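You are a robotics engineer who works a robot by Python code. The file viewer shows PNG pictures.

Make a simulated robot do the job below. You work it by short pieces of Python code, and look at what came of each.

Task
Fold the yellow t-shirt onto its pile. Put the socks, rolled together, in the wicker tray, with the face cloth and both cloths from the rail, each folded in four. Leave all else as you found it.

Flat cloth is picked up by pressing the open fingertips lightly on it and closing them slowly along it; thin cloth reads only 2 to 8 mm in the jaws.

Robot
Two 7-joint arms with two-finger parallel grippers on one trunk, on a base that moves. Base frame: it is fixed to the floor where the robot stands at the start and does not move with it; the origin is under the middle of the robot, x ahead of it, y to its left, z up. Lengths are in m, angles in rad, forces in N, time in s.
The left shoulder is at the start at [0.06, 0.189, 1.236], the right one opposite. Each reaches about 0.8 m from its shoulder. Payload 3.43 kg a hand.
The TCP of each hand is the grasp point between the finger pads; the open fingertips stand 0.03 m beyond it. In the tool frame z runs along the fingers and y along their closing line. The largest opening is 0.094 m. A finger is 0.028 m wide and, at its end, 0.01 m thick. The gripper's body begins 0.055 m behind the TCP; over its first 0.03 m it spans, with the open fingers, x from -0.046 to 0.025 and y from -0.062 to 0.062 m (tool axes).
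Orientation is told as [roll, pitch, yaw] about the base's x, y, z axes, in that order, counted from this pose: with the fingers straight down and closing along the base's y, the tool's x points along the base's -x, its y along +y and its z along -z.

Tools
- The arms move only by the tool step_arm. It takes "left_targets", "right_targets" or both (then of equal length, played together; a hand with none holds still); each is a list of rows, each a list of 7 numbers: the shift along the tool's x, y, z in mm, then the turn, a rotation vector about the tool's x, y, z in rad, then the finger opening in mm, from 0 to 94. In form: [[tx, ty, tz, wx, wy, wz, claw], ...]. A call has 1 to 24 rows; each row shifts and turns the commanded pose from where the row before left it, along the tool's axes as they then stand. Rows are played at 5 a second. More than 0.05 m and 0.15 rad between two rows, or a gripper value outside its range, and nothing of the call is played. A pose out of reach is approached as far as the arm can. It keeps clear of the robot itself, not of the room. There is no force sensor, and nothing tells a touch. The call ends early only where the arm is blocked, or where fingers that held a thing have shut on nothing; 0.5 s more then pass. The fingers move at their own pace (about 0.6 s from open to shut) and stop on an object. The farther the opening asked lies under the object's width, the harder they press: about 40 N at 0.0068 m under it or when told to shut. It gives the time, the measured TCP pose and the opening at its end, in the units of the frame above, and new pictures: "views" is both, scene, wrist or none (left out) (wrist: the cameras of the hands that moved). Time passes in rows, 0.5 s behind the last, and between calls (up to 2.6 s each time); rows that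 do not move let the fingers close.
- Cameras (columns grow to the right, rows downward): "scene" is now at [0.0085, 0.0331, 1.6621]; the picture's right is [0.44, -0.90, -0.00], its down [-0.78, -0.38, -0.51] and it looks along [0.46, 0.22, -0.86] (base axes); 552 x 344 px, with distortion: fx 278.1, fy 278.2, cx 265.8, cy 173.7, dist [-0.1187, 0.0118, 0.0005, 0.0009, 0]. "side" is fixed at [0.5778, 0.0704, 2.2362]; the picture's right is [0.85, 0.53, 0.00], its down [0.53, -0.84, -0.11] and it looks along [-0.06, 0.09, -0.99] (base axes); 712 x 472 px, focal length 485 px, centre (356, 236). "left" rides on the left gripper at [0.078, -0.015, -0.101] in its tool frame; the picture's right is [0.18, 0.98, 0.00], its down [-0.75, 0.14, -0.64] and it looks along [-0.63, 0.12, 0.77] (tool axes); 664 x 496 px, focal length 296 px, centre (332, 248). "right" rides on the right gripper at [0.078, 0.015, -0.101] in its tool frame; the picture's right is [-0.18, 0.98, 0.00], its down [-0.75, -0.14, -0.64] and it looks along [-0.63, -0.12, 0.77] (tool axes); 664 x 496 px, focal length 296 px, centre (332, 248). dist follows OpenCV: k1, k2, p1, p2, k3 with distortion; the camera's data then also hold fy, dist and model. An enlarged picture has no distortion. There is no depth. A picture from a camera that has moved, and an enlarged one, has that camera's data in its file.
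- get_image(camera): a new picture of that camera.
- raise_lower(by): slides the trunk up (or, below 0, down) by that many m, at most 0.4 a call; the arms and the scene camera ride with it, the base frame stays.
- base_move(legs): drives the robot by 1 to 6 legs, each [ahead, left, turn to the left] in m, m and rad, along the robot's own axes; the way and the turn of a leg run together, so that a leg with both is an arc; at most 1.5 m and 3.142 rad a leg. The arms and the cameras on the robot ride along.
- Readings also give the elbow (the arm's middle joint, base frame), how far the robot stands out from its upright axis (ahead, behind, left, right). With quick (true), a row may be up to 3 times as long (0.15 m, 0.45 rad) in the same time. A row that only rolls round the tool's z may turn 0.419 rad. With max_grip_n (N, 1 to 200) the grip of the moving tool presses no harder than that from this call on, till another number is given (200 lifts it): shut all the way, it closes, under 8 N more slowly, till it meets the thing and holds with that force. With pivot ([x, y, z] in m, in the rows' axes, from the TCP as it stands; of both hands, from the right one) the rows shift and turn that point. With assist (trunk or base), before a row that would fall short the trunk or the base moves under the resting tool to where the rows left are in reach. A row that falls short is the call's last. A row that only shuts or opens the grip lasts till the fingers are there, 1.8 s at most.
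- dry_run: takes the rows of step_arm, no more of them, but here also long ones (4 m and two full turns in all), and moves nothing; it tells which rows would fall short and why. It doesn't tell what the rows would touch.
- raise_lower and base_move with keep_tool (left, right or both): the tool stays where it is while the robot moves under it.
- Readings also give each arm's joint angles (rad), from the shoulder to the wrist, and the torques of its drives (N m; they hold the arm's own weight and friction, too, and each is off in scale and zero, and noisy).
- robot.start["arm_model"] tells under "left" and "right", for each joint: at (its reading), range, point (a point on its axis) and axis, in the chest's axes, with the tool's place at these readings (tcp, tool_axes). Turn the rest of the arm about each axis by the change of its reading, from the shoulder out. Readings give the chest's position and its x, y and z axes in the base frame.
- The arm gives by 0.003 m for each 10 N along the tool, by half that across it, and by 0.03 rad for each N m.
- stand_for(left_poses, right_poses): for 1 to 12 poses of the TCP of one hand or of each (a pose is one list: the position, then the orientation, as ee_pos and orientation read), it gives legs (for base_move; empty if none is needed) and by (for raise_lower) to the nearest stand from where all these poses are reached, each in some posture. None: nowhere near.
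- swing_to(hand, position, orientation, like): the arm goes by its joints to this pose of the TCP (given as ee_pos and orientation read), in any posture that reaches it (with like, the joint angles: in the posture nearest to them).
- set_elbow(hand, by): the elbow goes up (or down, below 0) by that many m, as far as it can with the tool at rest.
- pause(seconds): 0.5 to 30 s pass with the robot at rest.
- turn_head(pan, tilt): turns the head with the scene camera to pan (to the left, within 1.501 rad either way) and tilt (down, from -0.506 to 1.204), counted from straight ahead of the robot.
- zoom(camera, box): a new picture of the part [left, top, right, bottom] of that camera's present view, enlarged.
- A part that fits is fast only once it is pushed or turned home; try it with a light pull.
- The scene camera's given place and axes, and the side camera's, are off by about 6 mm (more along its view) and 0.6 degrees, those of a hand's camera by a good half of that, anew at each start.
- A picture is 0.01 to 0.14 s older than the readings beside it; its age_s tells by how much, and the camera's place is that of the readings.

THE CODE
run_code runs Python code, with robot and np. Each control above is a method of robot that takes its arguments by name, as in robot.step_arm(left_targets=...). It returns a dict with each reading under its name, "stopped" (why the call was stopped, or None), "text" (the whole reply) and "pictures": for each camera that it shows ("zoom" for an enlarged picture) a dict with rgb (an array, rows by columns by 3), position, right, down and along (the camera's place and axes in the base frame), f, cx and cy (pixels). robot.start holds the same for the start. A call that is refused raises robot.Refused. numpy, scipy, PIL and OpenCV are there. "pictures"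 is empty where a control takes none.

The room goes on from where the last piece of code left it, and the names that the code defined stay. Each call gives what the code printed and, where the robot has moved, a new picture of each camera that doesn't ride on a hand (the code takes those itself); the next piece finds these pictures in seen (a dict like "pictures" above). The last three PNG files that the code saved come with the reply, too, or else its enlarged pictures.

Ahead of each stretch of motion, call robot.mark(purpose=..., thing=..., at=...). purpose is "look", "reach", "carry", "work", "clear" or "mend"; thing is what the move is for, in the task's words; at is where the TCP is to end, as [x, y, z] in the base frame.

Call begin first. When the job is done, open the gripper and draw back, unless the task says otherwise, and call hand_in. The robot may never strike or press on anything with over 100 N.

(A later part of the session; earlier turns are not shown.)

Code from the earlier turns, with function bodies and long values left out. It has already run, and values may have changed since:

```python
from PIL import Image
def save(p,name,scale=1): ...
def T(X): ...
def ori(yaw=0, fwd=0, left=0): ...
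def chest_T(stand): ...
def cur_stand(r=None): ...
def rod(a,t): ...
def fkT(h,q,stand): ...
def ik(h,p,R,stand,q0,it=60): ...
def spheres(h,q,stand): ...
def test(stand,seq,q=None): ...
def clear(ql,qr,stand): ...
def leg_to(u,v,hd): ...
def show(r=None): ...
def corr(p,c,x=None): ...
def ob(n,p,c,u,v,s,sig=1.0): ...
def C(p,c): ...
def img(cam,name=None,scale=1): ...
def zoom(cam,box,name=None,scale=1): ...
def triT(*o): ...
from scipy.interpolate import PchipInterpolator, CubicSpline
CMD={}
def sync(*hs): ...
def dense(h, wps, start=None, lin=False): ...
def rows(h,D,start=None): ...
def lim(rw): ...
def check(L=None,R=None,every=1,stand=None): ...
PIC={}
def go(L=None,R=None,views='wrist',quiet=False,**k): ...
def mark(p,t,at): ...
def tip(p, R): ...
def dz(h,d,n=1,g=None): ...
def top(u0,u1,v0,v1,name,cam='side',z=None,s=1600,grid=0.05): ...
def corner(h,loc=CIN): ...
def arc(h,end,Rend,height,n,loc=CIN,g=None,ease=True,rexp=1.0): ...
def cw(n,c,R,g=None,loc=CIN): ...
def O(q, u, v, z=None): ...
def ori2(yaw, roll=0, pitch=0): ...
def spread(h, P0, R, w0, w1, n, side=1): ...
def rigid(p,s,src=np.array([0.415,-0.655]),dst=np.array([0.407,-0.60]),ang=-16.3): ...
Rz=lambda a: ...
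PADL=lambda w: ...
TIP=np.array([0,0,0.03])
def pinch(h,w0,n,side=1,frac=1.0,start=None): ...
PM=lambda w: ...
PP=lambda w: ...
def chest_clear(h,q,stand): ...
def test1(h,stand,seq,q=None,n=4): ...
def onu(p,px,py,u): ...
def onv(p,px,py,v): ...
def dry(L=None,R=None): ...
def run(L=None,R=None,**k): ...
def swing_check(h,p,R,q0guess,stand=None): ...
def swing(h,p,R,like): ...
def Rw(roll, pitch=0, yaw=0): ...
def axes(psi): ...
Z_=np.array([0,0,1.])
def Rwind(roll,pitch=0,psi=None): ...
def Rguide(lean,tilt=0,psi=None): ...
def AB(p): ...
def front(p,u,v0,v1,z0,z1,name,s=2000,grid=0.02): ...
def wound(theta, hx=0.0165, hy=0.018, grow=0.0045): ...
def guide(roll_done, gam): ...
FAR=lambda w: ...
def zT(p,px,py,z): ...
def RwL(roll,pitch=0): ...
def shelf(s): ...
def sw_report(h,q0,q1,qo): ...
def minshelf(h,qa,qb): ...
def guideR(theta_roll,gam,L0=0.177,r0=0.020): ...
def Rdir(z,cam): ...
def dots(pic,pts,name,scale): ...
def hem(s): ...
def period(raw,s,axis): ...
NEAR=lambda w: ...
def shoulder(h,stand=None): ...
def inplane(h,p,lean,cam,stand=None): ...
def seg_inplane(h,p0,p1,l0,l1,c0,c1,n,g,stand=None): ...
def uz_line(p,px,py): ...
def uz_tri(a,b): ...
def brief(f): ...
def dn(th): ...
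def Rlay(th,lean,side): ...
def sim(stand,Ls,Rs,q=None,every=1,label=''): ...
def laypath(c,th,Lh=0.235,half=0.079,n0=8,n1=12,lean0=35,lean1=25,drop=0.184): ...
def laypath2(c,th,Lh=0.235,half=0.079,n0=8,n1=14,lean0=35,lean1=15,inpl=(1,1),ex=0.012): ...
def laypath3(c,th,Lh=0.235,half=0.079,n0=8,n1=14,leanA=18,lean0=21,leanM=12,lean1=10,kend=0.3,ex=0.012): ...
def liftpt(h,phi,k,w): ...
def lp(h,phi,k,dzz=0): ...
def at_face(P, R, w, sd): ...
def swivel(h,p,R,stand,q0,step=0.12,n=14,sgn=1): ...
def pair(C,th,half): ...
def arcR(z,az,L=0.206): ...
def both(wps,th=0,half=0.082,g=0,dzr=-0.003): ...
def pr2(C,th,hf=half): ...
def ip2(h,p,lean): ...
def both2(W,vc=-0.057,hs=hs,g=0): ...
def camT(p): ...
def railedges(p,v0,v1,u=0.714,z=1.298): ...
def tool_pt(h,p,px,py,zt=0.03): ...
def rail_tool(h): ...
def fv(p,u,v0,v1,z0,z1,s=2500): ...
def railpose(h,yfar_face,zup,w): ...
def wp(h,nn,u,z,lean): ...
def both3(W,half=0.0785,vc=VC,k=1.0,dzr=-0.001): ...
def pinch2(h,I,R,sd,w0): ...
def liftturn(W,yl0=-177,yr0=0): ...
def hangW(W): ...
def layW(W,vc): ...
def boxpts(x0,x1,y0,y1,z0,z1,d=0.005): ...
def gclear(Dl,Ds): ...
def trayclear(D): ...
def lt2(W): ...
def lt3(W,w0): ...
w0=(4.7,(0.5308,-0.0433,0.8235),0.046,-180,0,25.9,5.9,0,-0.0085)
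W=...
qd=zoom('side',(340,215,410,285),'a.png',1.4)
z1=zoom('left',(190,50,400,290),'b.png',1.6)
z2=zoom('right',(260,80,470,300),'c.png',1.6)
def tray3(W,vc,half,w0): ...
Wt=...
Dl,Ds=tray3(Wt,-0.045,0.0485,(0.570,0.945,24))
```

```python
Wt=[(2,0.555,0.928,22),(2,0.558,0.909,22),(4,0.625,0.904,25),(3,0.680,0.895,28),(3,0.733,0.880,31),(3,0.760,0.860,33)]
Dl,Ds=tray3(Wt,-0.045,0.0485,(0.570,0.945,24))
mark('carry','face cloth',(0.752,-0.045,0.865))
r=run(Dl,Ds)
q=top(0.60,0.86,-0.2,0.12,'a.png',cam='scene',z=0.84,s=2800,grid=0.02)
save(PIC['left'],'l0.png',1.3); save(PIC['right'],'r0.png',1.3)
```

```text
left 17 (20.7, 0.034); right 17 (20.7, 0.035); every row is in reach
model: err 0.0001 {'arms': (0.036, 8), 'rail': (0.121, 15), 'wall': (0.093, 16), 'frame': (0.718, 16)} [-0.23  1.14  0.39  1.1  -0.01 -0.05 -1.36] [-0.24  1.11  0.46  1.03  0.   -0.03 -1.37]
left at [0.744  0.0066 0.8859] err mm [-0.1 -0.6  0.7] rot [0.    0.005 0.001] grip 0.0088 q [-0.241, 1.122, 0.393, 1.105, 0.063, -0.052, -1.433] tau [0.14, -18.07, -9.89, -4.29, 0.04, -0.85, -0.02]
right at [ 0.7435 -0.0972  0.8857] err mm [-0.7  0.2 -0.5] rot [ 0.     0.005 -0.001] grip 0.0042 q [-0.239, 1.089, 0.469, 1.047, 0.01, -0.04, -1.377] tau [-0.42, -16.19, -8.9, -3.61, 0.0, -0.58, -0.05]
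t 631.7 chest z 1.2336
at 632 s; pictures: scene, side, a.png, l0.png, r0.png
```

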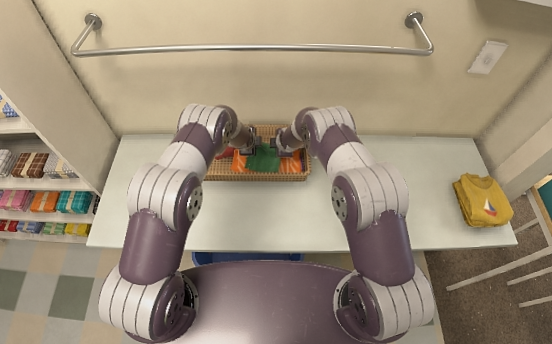

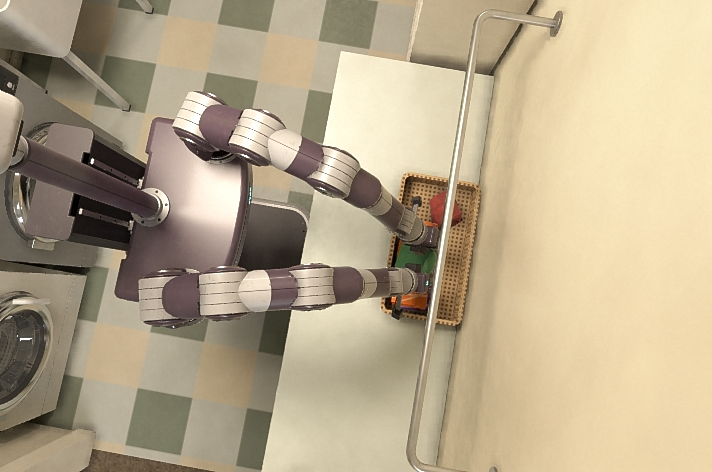

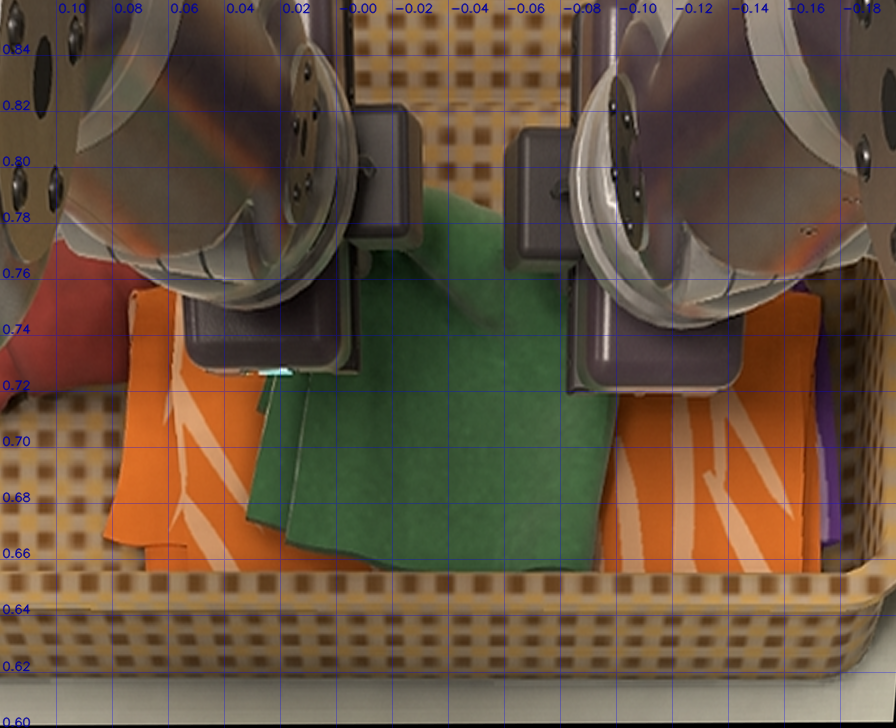

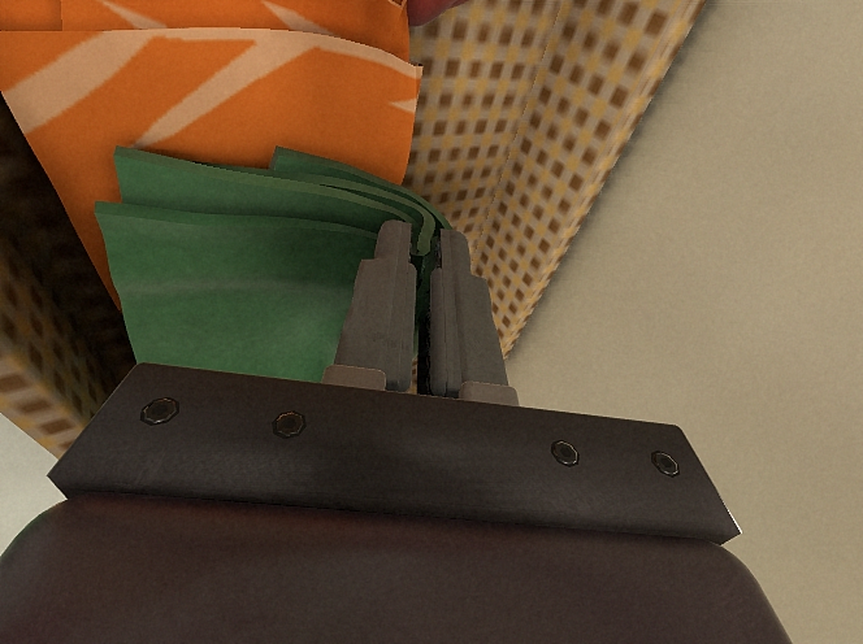

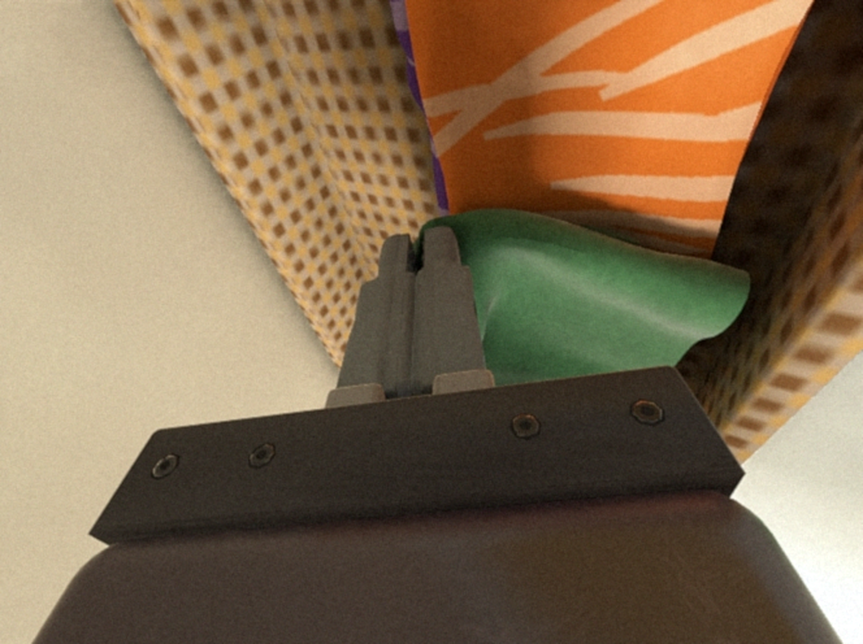

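```python
z1=zoom('left',(50,80,370,260),'a.png',1.7)
z2=zoom('right',(290,120,610,320),'b.png',1.6)
qs=zoom('scene',(235,135,295,185),'c.png',1.4)
```

```text
at 632 s; pictures: a.png, b.png, c.png
```

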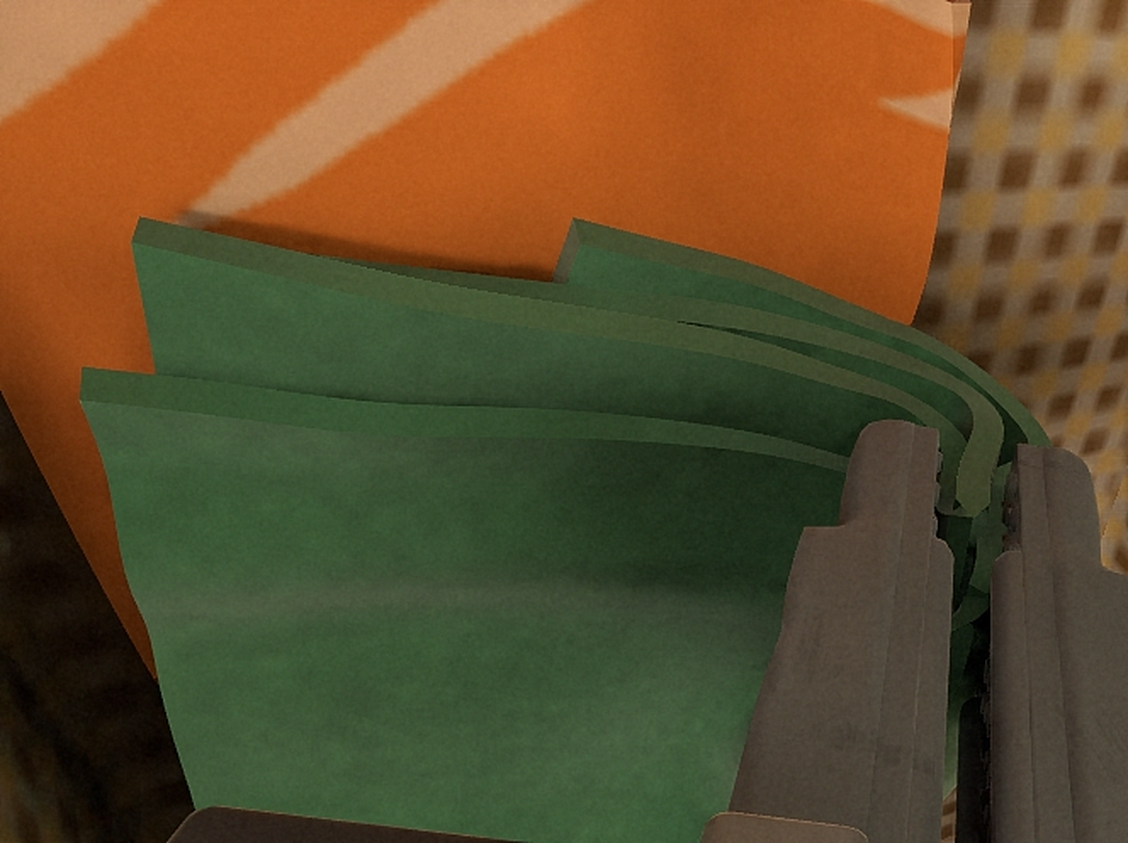

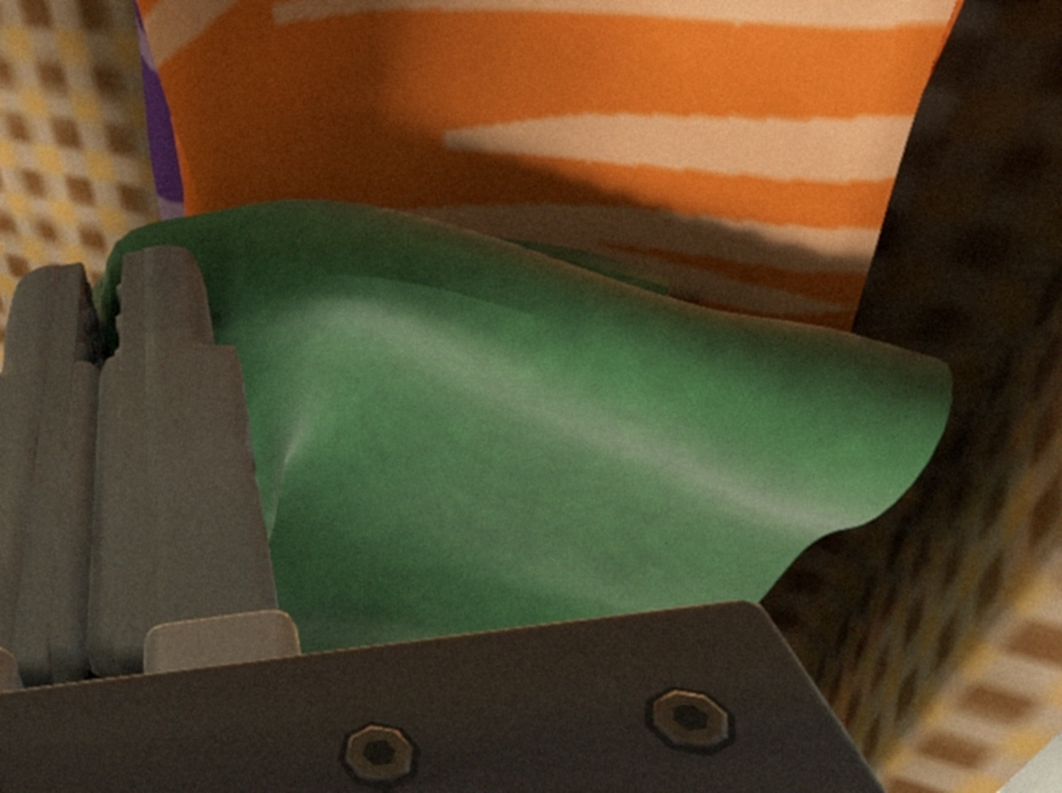

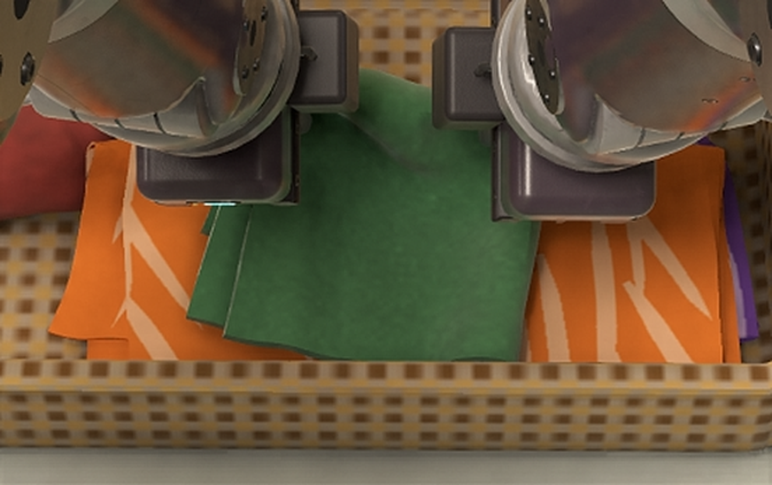

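```python
print('orange',triT((z2,447/1.6,138/1.6),(qs,541/1.4,256/1.4)))
for n,a_,b_ in (('L1',(81,400),(223,337)),('L2',(133,240),(189,320)),('L4',(577,222),(202,234))):
    print(n,triT((z1,a_[0]/1.7,a_[1]/1.7),(qs,b_[0]/1.4,b_[1]/1.4)))
print('top tube end',triT((z2,948/1.6,365/1.6),(qs,522/1.4,360/1.4)))
print(corner('left',TIP),corner('right',TIP))
```

```text
orange (array([ 0.7251, -0.1026,  0.8094]), [0.0008, 0.0008])
L1 (array([0.6677, 0.0198, 0.8347]), [0.0022, 0.0022])
L2 (array([0.6773, 0.0336, 0.8312]), [0.0027, 0.0027])
L4 (array([0.7213, 0.0301, 0.8243]), [0.0024, 0.0024])
top tube end (array([ 0.6581, -0.0938,  0.8355]), [0.0014, 0.0014])
[0.7597 0.0029 0.8607] [ 0.7592 -0.0933  0.8605]
at 632 s; pictures: none, as the robot has not moved
```

```python
Wt=[(2,0.774,0.850,33),(2,0.784,0.839,33),(2,0.788,0.833,33)]
Dl,Ds=tray3(Wt,-0.045,0.0485,(0.760,0.860,33))
mark('carry','face cloth',(0.772,-0.045,0.858))
r=run(Dl,Ds)
z1=zoom('left',(50,60,400,280),'a.png',1.5)
z2=zoom('right',(270,100,610,320),'b.png',1.5)
qs=zoom('scene',(235,130,295,180),'c.png',1.4)
```

```text
left 6 (9.0, 0.002); right 6 (9.0, 0.001); every row is in reach
model: err 0.0002 {'arms': (0.036, 0), 'rail': (0.122, 0), 'wall': (0.065, 5), 'frame': (0.715, 3)} [-0.22  1.32  0.31  0.9   0.01  0.04 -1.39] [-0.23  1.3   0.36  0.85 -0.    0.06 -1.38]
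left at [0.7719 0.0069 0.8592] err mm [-0.2 -0.3  1. ] rot [-0.003  0.003 -0.004] grip 0.0088 q [-0.227, 1.276, 0.367, 0.869, 0.063, 0.052, -1.445] tau [0.48, -17.97, -9.29, -4.62, 0.0, -0.79, 0.01]
right at [ 0.7718 -0.0972  0.8589] err mm [-0.3 -0.  -0.3] rot [ 0.003  0.004 -0.001] grip 0.0042 q [-0.225, 1.279, 0.356, 0.88, 0.087, 0.051, -1.464] tau [-0.29, -15.98, -8.55, -3.64, -0.14, -0.56, 0.01]
t 633.3 chest z 1.2308
at 633 s; pictures: scene, side, a.png, b.png, c.png
```

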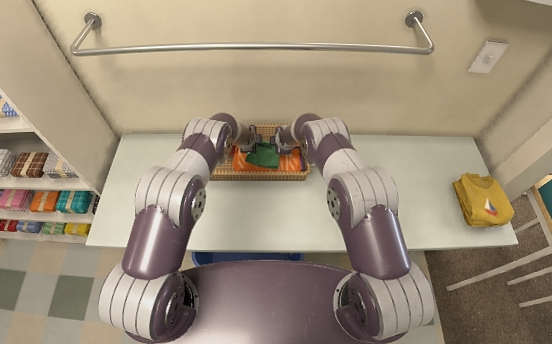

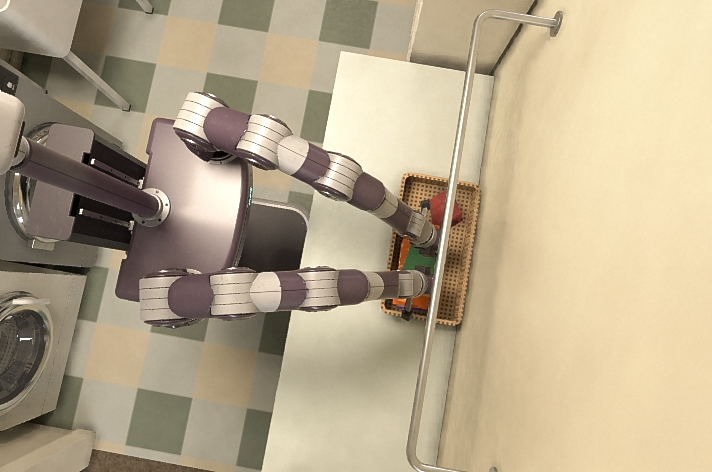

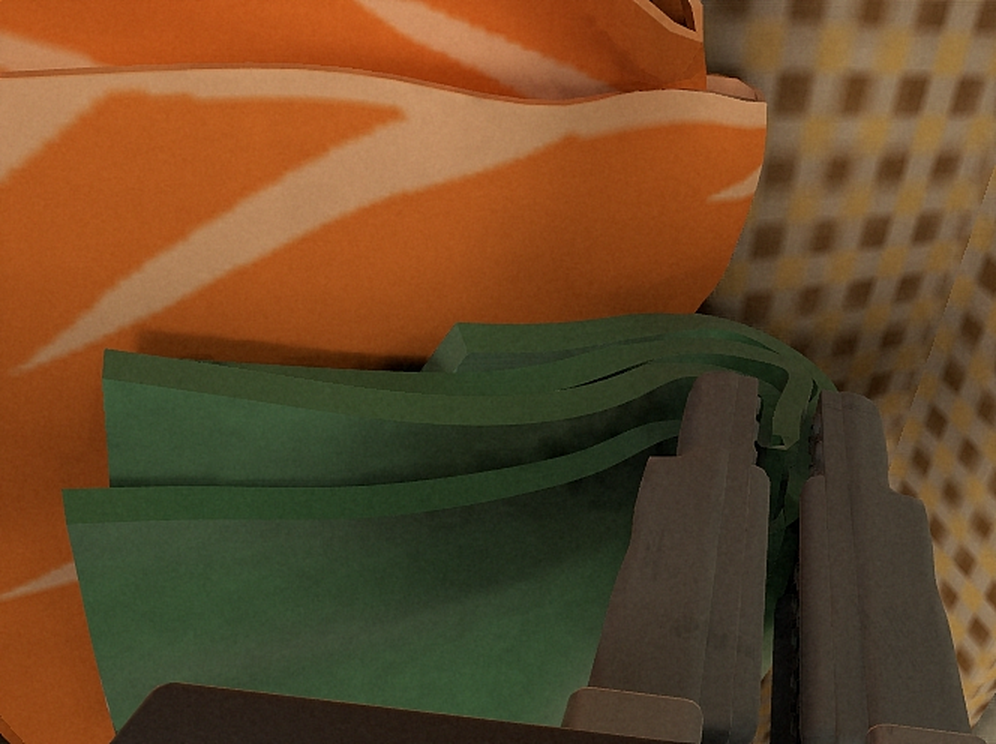

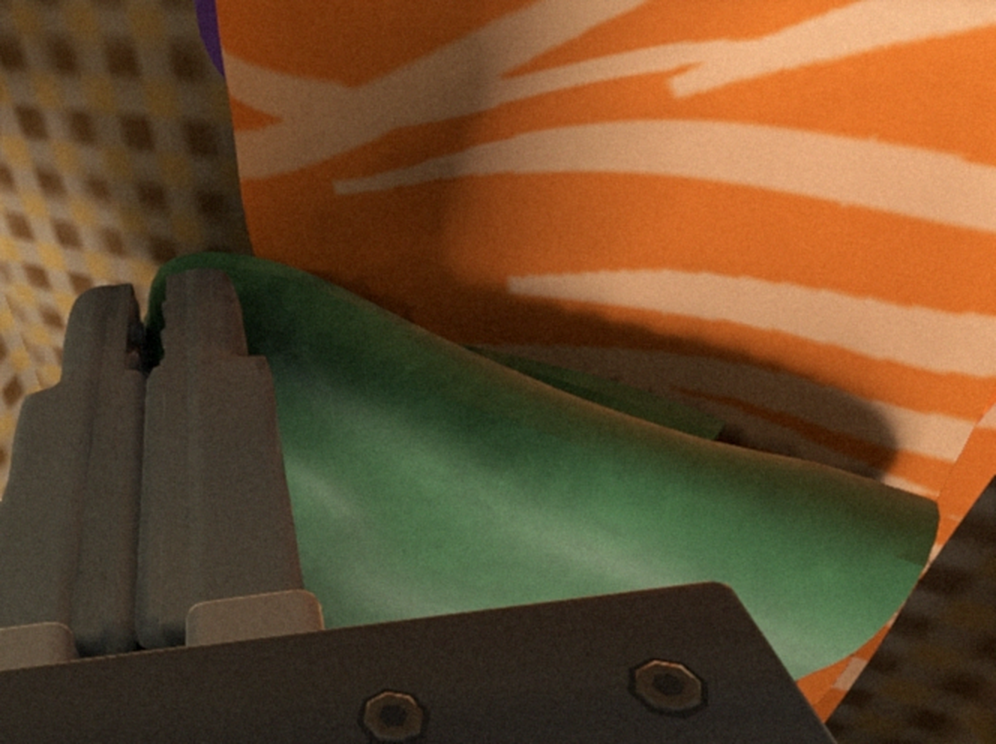

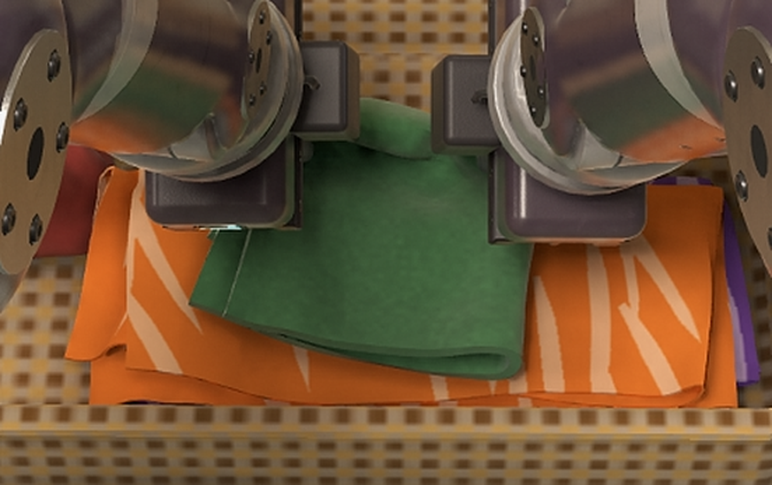

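```python
mark('clear','face cloth',(0.785,-0.045,0.868))
S={}
for h,sd,w in (('left',-1,8.8),('right',1,4.2)):
    p,R=CMD[h]; P0=p+R@[0,sd*w/2000,0.03]
    D=spread(h,P0,R,w,40,4,side=sd); D.append(D[-1]); S[h]=D
r=run(S['left'],S['right'])
z1=zoom('left',(80,60,480,320),'a.png',1.5)
z2=zoom('right',(200,100,610,340),'b.png',1.5)
qs=zoom('scene',(235,130,295,180),'c.png',1.4)
```

```text
left 5 (3.9, 0.0); right 5 (4.5, 0.0); every row is in reach
model: err 0.0001 {'arms': (0.036, 0), 'rail': (0.126, 3), 'wall': (0.05, 3), 'frame': (0.713, 2)} [-0.22  1.32  0.31  0.82  0.03  0.11 -1.42] [-0.22  1.34  0.28  0.83  0.03  0.12 -1.41]
left at [0.7849 0.0063 0.8672] err mm [-0.3 -0.8  0.7] rot [-0.     0.006 -0.002] grip 0.0395 q [-0.223, 1.309, 0.318, 0.829, 0.028, 0.113, -1.415] tau [0.43, -18.85, -10.12, -4.57, 0.09, -0.56, -0.05]
right at [ 0.787  -0.0972  0.8681] err mm [-0.2  0.  -0.6] rot [-0.003  0.008 -0.   ] grip 0.0398 q [-0.22, 1.321, 0.295, 0.831, 0.031, 0.124, -1.415] tau [-0.28, -17.11, -9.33, -4.14, 0.03, -0.63, -0.05]
t 634.3 chest z 1.2307
at 634 s; pictures: scene, side, a.png, b.png, c.png
```

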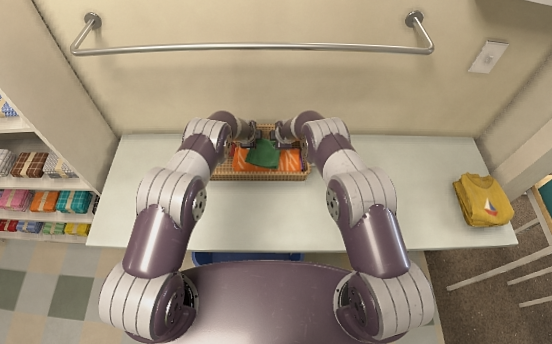

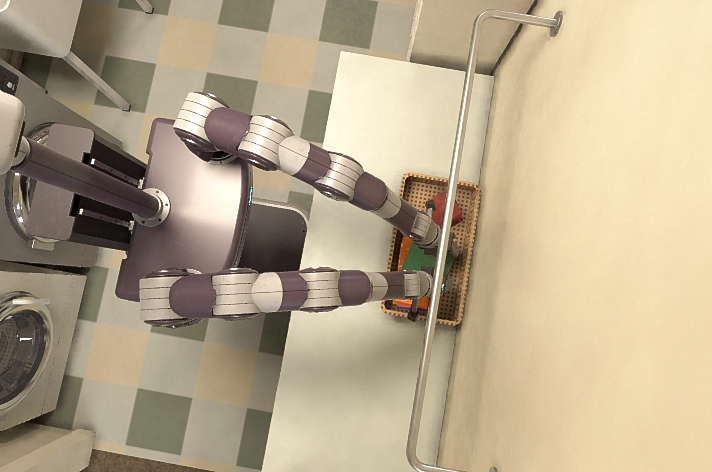

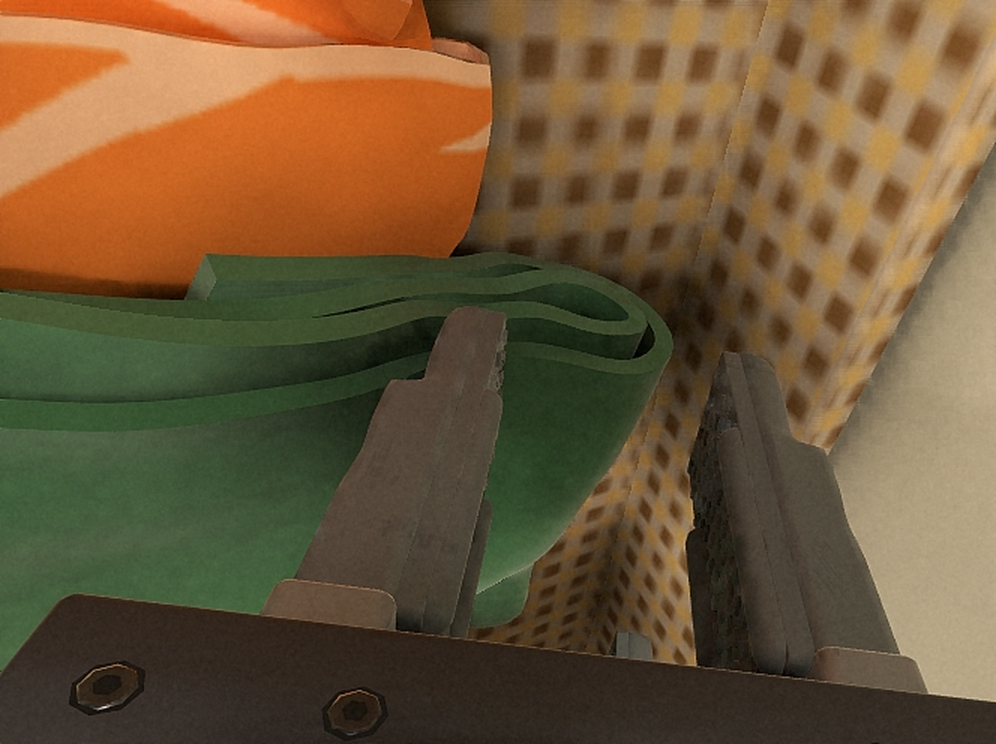

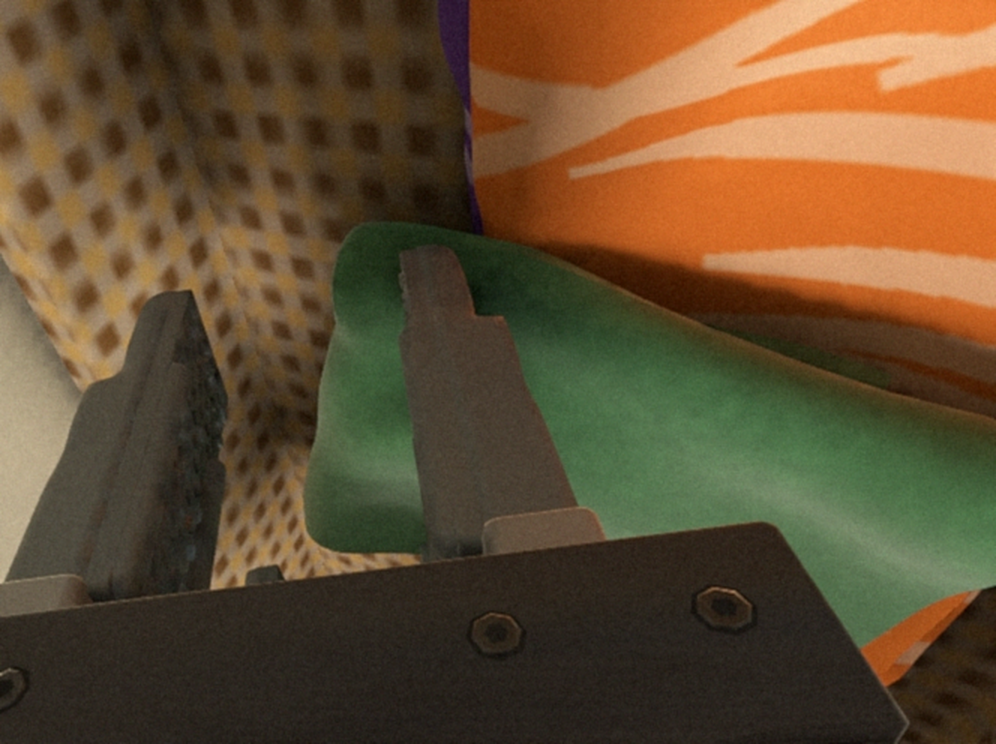

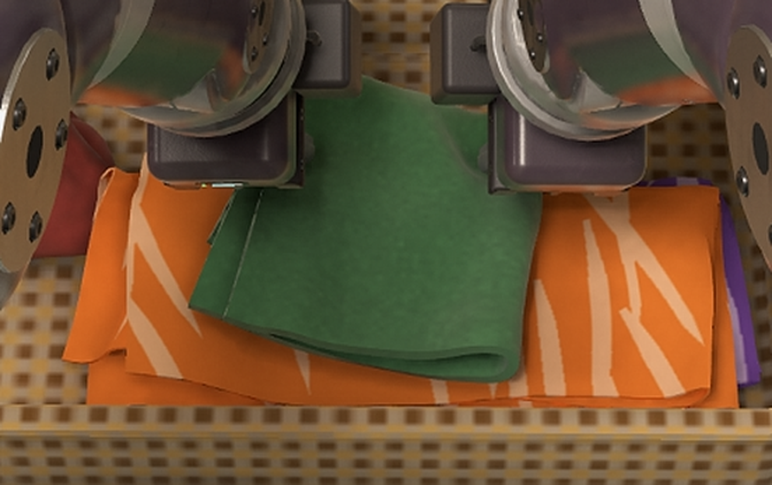

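```python
z1=zoom('left',(20,90,380,290),'a.png',1.7)
qs=zoom('scene',(238,140,268,170),'c.png',2.0)
print(z1['rgb'].shape,qs['rgb'].shape)
```

```text
(496, 664, 3) (347, 552, 3)
at 634 s; pictures: a.png, c.png
```

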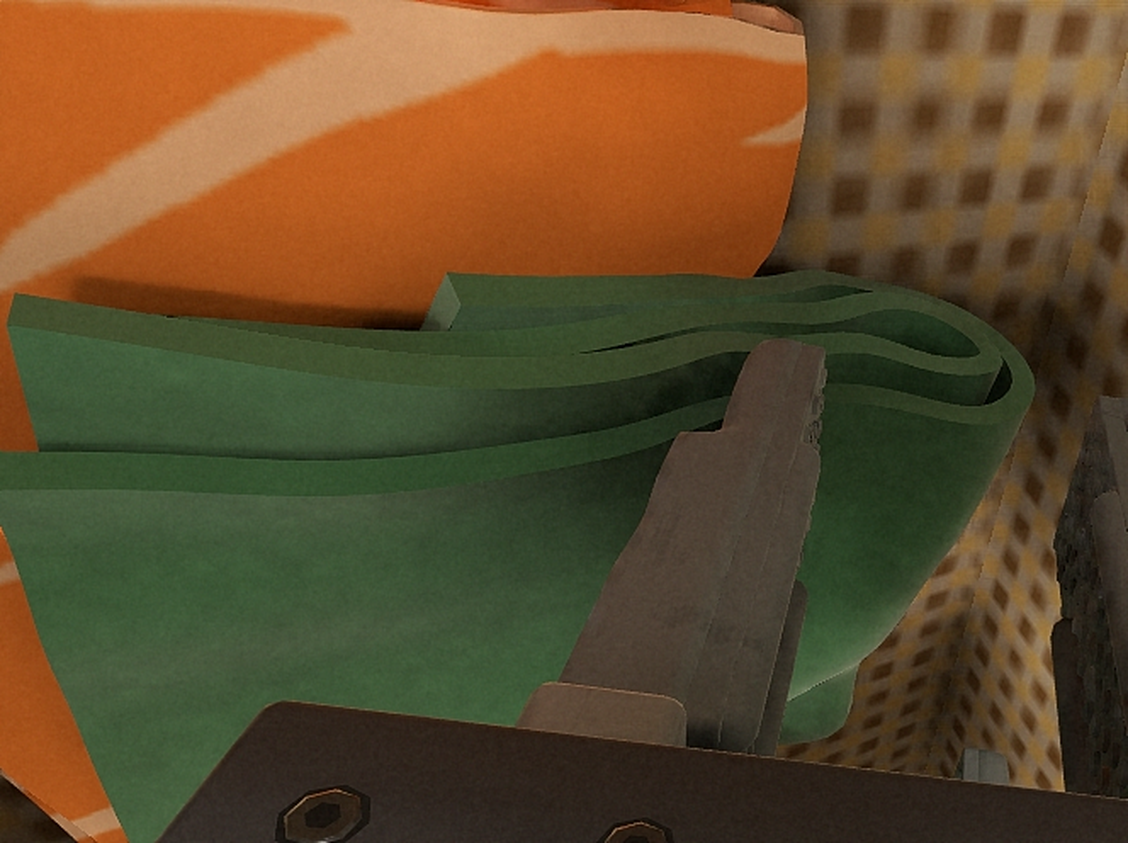

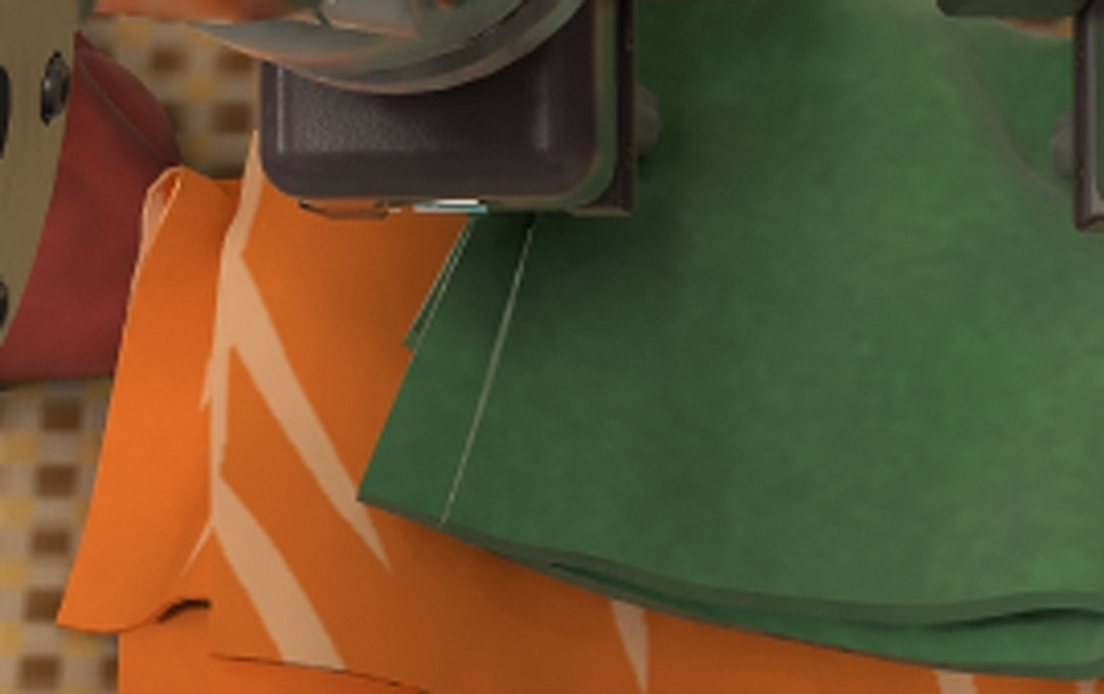

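```python
print('L2',triT((z1,9/1.7,325/1.7),(qs,359/2,494/2)))
print('L4',triT((z1,455/1.7,295/1.7),(qs,404/2,343/2)))
for n,a_,z in (('L3',(165,318),0.826),('L4',(448,273),0.820),('fold',(1033,390),0.822),('L2',(9,325),0.834)): print(n,zT(z1,a_[0]/1.7,a_[1]/1.7,z))
print('L1',zT(qs,442/2,518/2,0.835), z1['position'] is not None and T(z1['position']))
```

```text
L2 (array([0.7021, 0.034 , 0.835 ]), [0.0023, 0.0023])
L4 (array([0.7384, 0.028 , 0.826 ]), [0.0016, 0.0016])
L3 [0.7104 0.0302 0.826 ]
L4 [0.7375 0.0288 0.82  ]
fold [ 0.8322 -0.0053  0.822 ]
L2 [0.7008 0.0356 0.834 ]
L1 [0.6993 0.0189 0.835 ] [0.7293 0.095  0.9379]
at 634 s; pictures: none, as the robot has not moved
```

```python
mark('clear','face cloth',(0.50,-0.045,1.03))
S={}
for h,sd in (('left',1),('right',-1)):
    p,R=CMD[h]; tip=p+R@TIP
    Wp=[(1,tip+[0,0,0.006],33,40),(2,tip+[-0.008,sd*0.003,0.04],32,44),(3,np.array([0.73,-0.045+sd*0.085,0.94]),24,65),(3,np.array([0.63,-0.045+sd*0.15,0.985]),12,85),(4,np.array([0.53,-0.045+sd*0.20,1.0]),0,90)]
    ts=np.r_[0,np.cumsum([w[0] for w in Wp])]; X=np.array([[*tip,33,40]]+[[*w[1],w[2],w[3]] for w in Wp],float)
    Y=PchipInterpolator(ts,X)(np.arange(1,ts[-1]+1))
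    S[h]=[cw(1,y[:3],ip2(h,y[:3],y[3]),float(y[4]),TIP)[1:] for y in Y]
sim(cur_stand(),S['left'],S['right'],every=3)
r=run(S['left'],S['right'])
q=top(0.60,0.88,-0.23,0.23,'a.png',cam='scene',z=0.82,s=2200,grid=None)
q2=top(0.60,0.88,-0.23,0.23,'b.png',cam='side',z=0.82,s=2200,grid=0.05)
qs=zoom('scene',(190,115,320,195),'c.png',2.0)
```

```text
0 L [-0.22  1.3   0.32  0.84  0.01  0.11 -1.4 ] R [-0.23  1.31  0.3   0.84 -0.    0.12 -1.38] [0.0002, 0.0] {'arms': 0.035, 'rail': 0.122, 'wall': 0.05, 'frame': 0.713} ch 0.125 0.124 shelf 0.428 hem -0.023
 3 L [-0.21  1.06  0.39  1.03  0.    0.14 -1.39] R [-0.22  1.07  0.36  1.04 -0.    0.15 -1.38] [0.0, 0.0] {'arms': 0.052, 'rail': 0.101, 'wall': 0.067, 'frame': 0.711} ch 0.156 0.156 shelf 0.425 hem -0.031
 6 L [-0.16  0.7   0.48  1.37  0.    0.25 -1.43] R [-0.17  0.71  0.45  1.38 -0.    0.25 -1.42] [0.0, 0.0] {'arms': 0.13, 'rail': 0.09, 'wall': 0.131, 'frame': 0.679} ch 0.205 0.205 shelf 0.395 hem -0.033
 9 L [-0.05  0.44  0.52  1.64  0.    0.39 -1.52] R [-0.06  0.46  0.5   1.65 -0.    0.39 -1.51] [0.0, 0.0] {'arms': 0.19, 'rail': 0.109, 'wall': 0.206, 'frame': 0.627} ch 0.237 0.236 shelf 0.341 hem 0.035
 12 L [ 0.04  0.32  0.54  1.8   0.    0.48 -1.61] R [ 0.03  0.34  0.52  1.81 -0.    0.48 -1.6 ] [0.0, 0.0] {'arms': 0.226, 'rail': 0.139, 'wall': 0.263, 'frame': 0.601} ch 0.196 0.195 shelf 0.313 hem 0.092
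left 13 (44.9, 0.076); right 13 (44.8, 0.076); every row is in reach
model: err 0.0002 {'arms': (0.035, 0), 'rail': (0.09, 5), 'wall': (0.05, 0), 'frame': (0.601, 12)} [ 0.04  0.32  0.54  1.8   0.    0.48 -1.61] [ 0.03  0.34  0.52  1.81 -0.    0.48 -1.6 ]
left at [0.5304 0.1542 1.0308] err mm [ 0.4 -0.8  0.8] rot [ 0.     0.002 -0.002] grip 0.0881 q [0.03, 0.326, 0.531, 1.798, 0.0, 0.489, -1.604] tau [-0.17, -11.17, -8.18, -3.43, -0.04, 0.09, 0.02]
right at [ 0.5298 -0.2437  1.0301] err mm [-0.2  1.3  0.1] rot [0.003 0.002 0.002] grip 0.0889 q [0.03, 0.33, 0.52, 1.812, 0.007, 0.478, -1.606] tau [-0.08, -10.18, -7.88, -2.92, 0.0, 0.06, -0.01]
t 637.5 chest z 1.2309
at 637 s; pictures: scene, side, a.png, b.png, c.png
```

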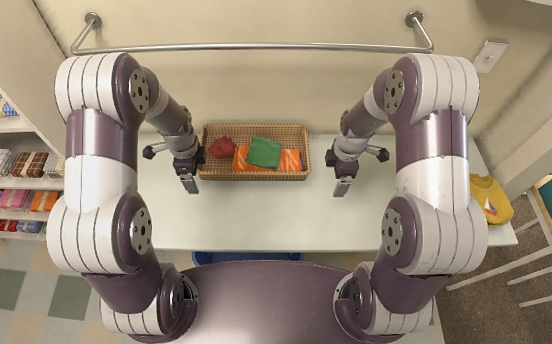

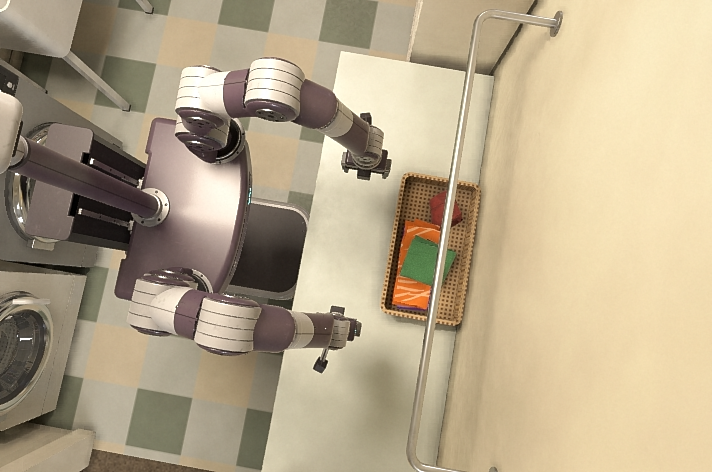

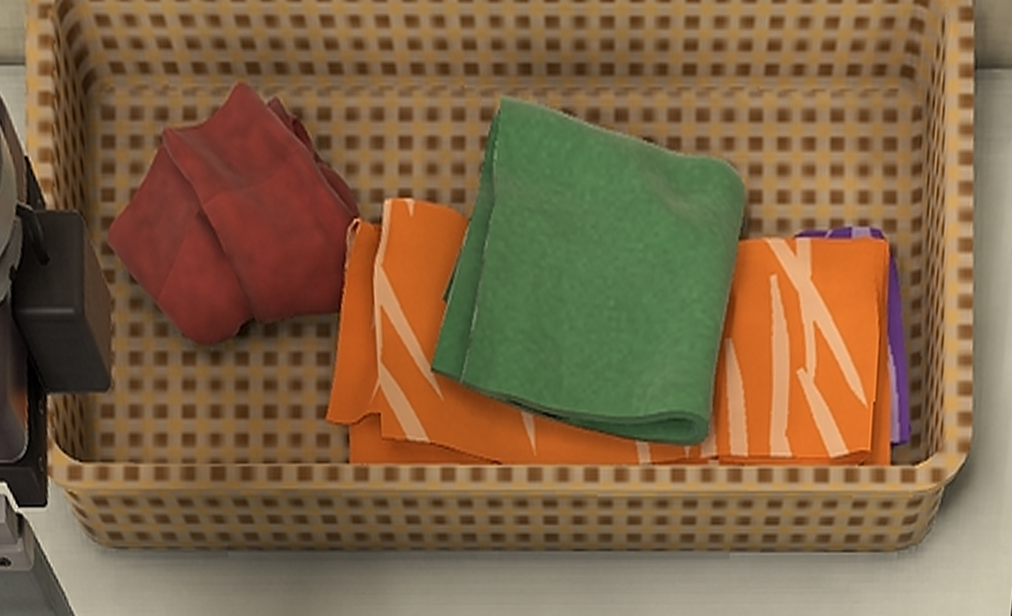

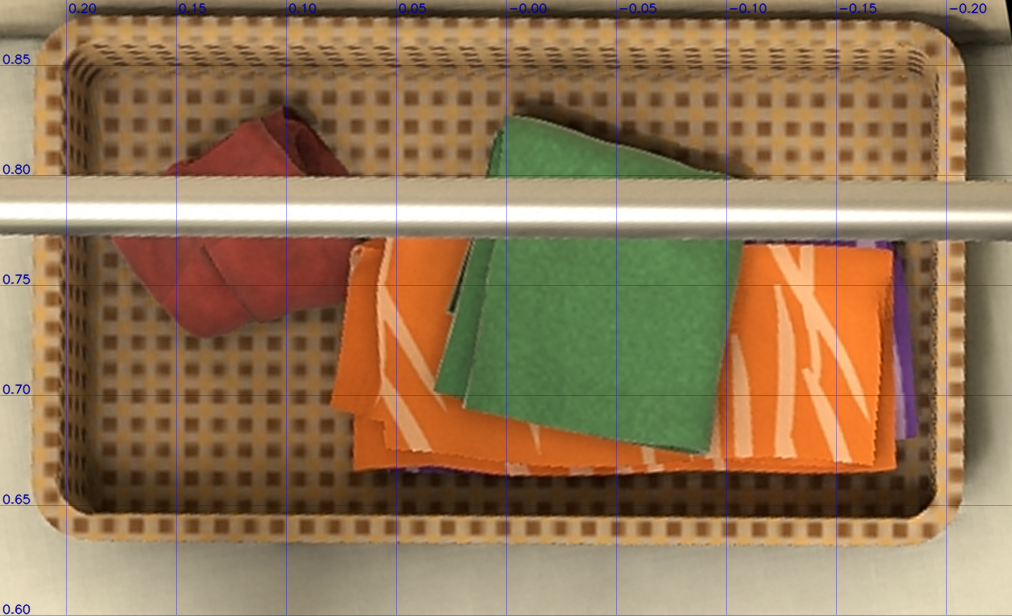

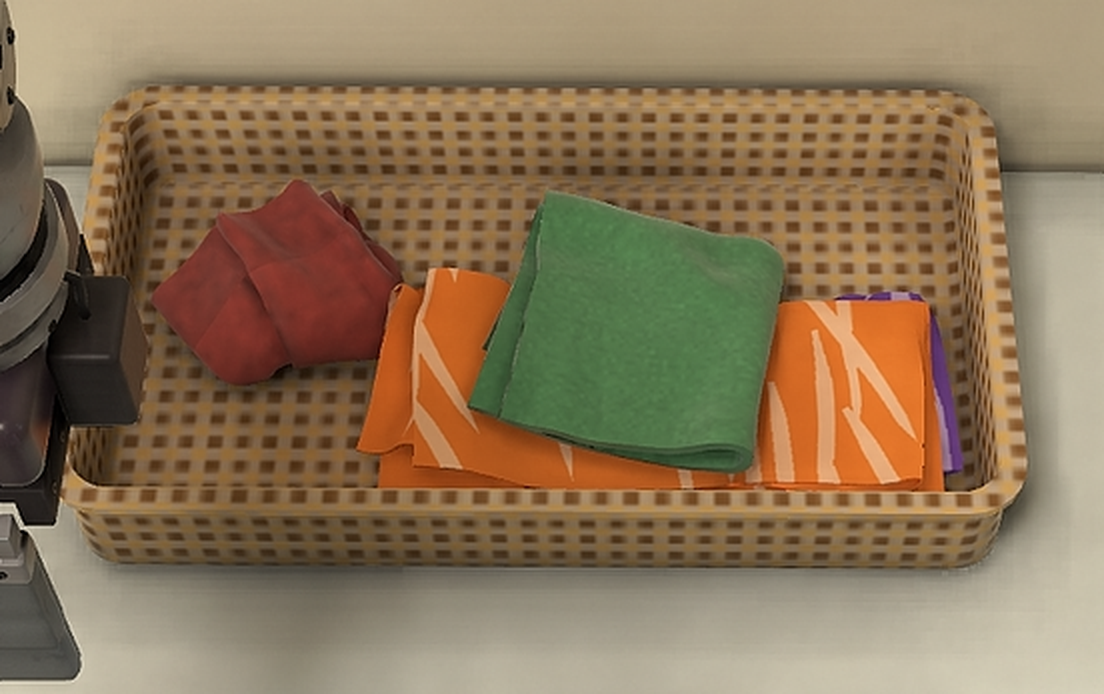

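```python
s0=np.asarray(robot.start['pictures']['side']['rgb']).astype('uint8'); s1=np.asarray(robot.get_image(camera='side')['pictures']['side']['rgb']).astype('uint8')
Image.fromarray(np.hstack([s0,s1])).save('a.png')
zoom('scene',(440,150,540,245),'b.png',1.5)
sc0=np.asarray(robot.start['pictures']['scene']['rgb']).astype('uint8'); sc1=np.asarray(robot.get_image(camera='scene')['pictures']['scene']['rgb']).astype('uint8')
Image.fromarray(np.hstack([sc0,sc1])).resize((1656,516)).save('c.png')
```

```text
at 637 s; pictures: a.png, b.png, c.png
```

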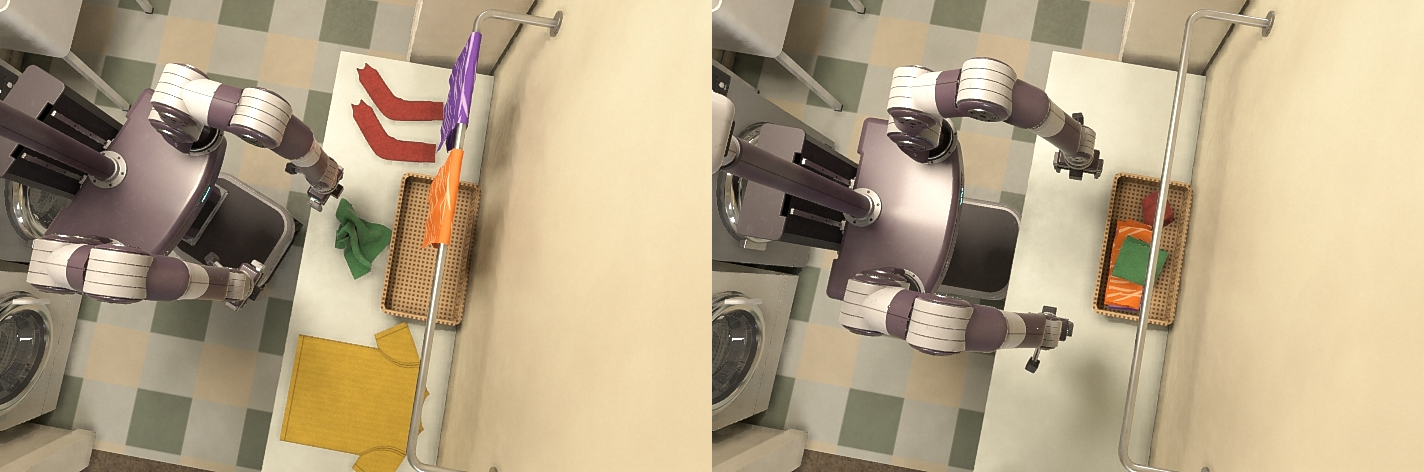

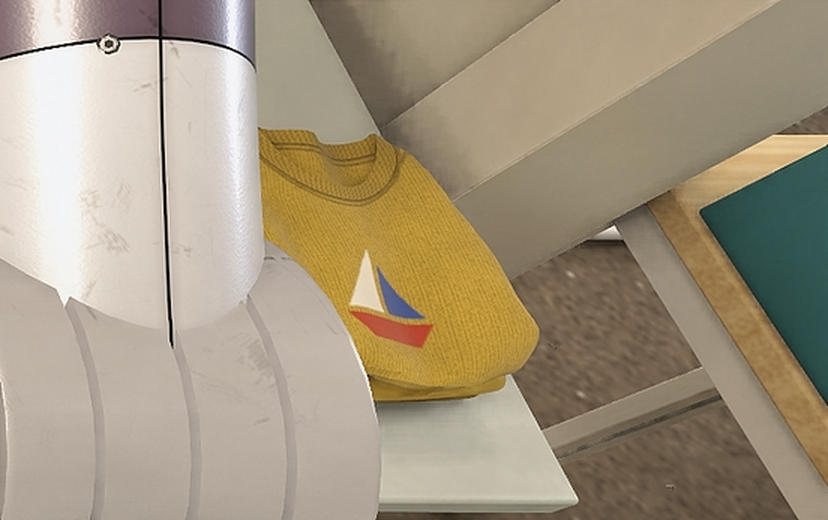

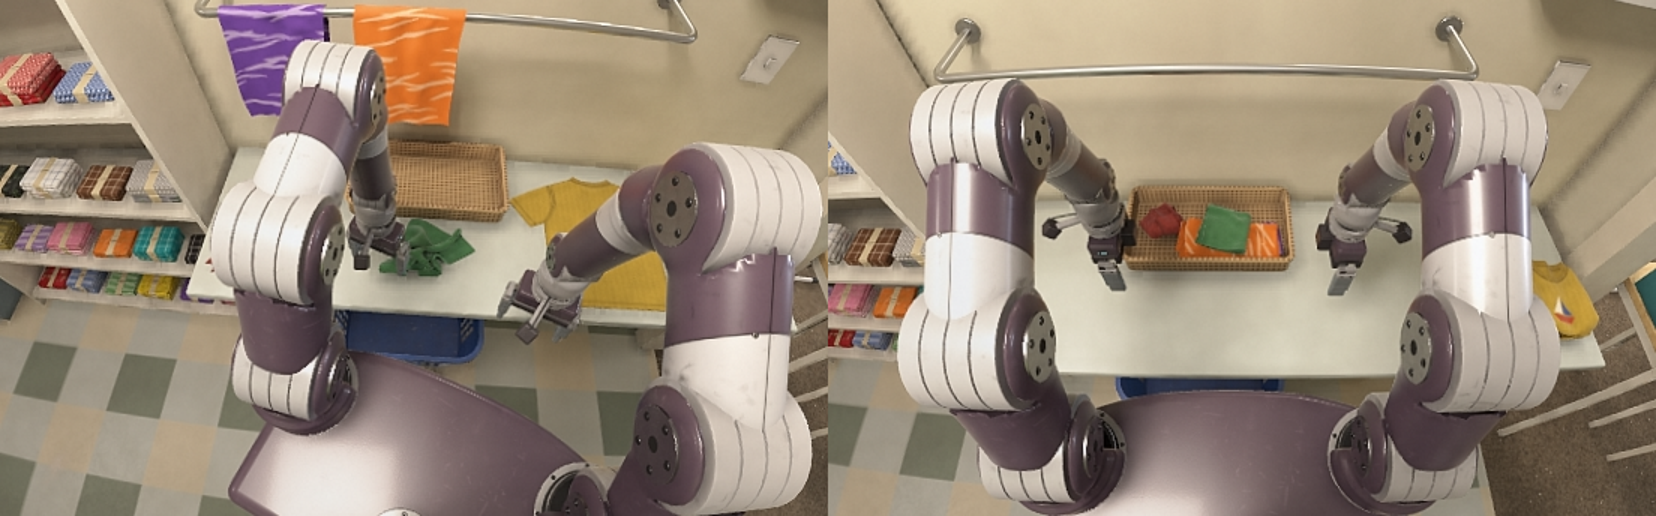

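Request:
hand_in()

```text
Handed in.
```

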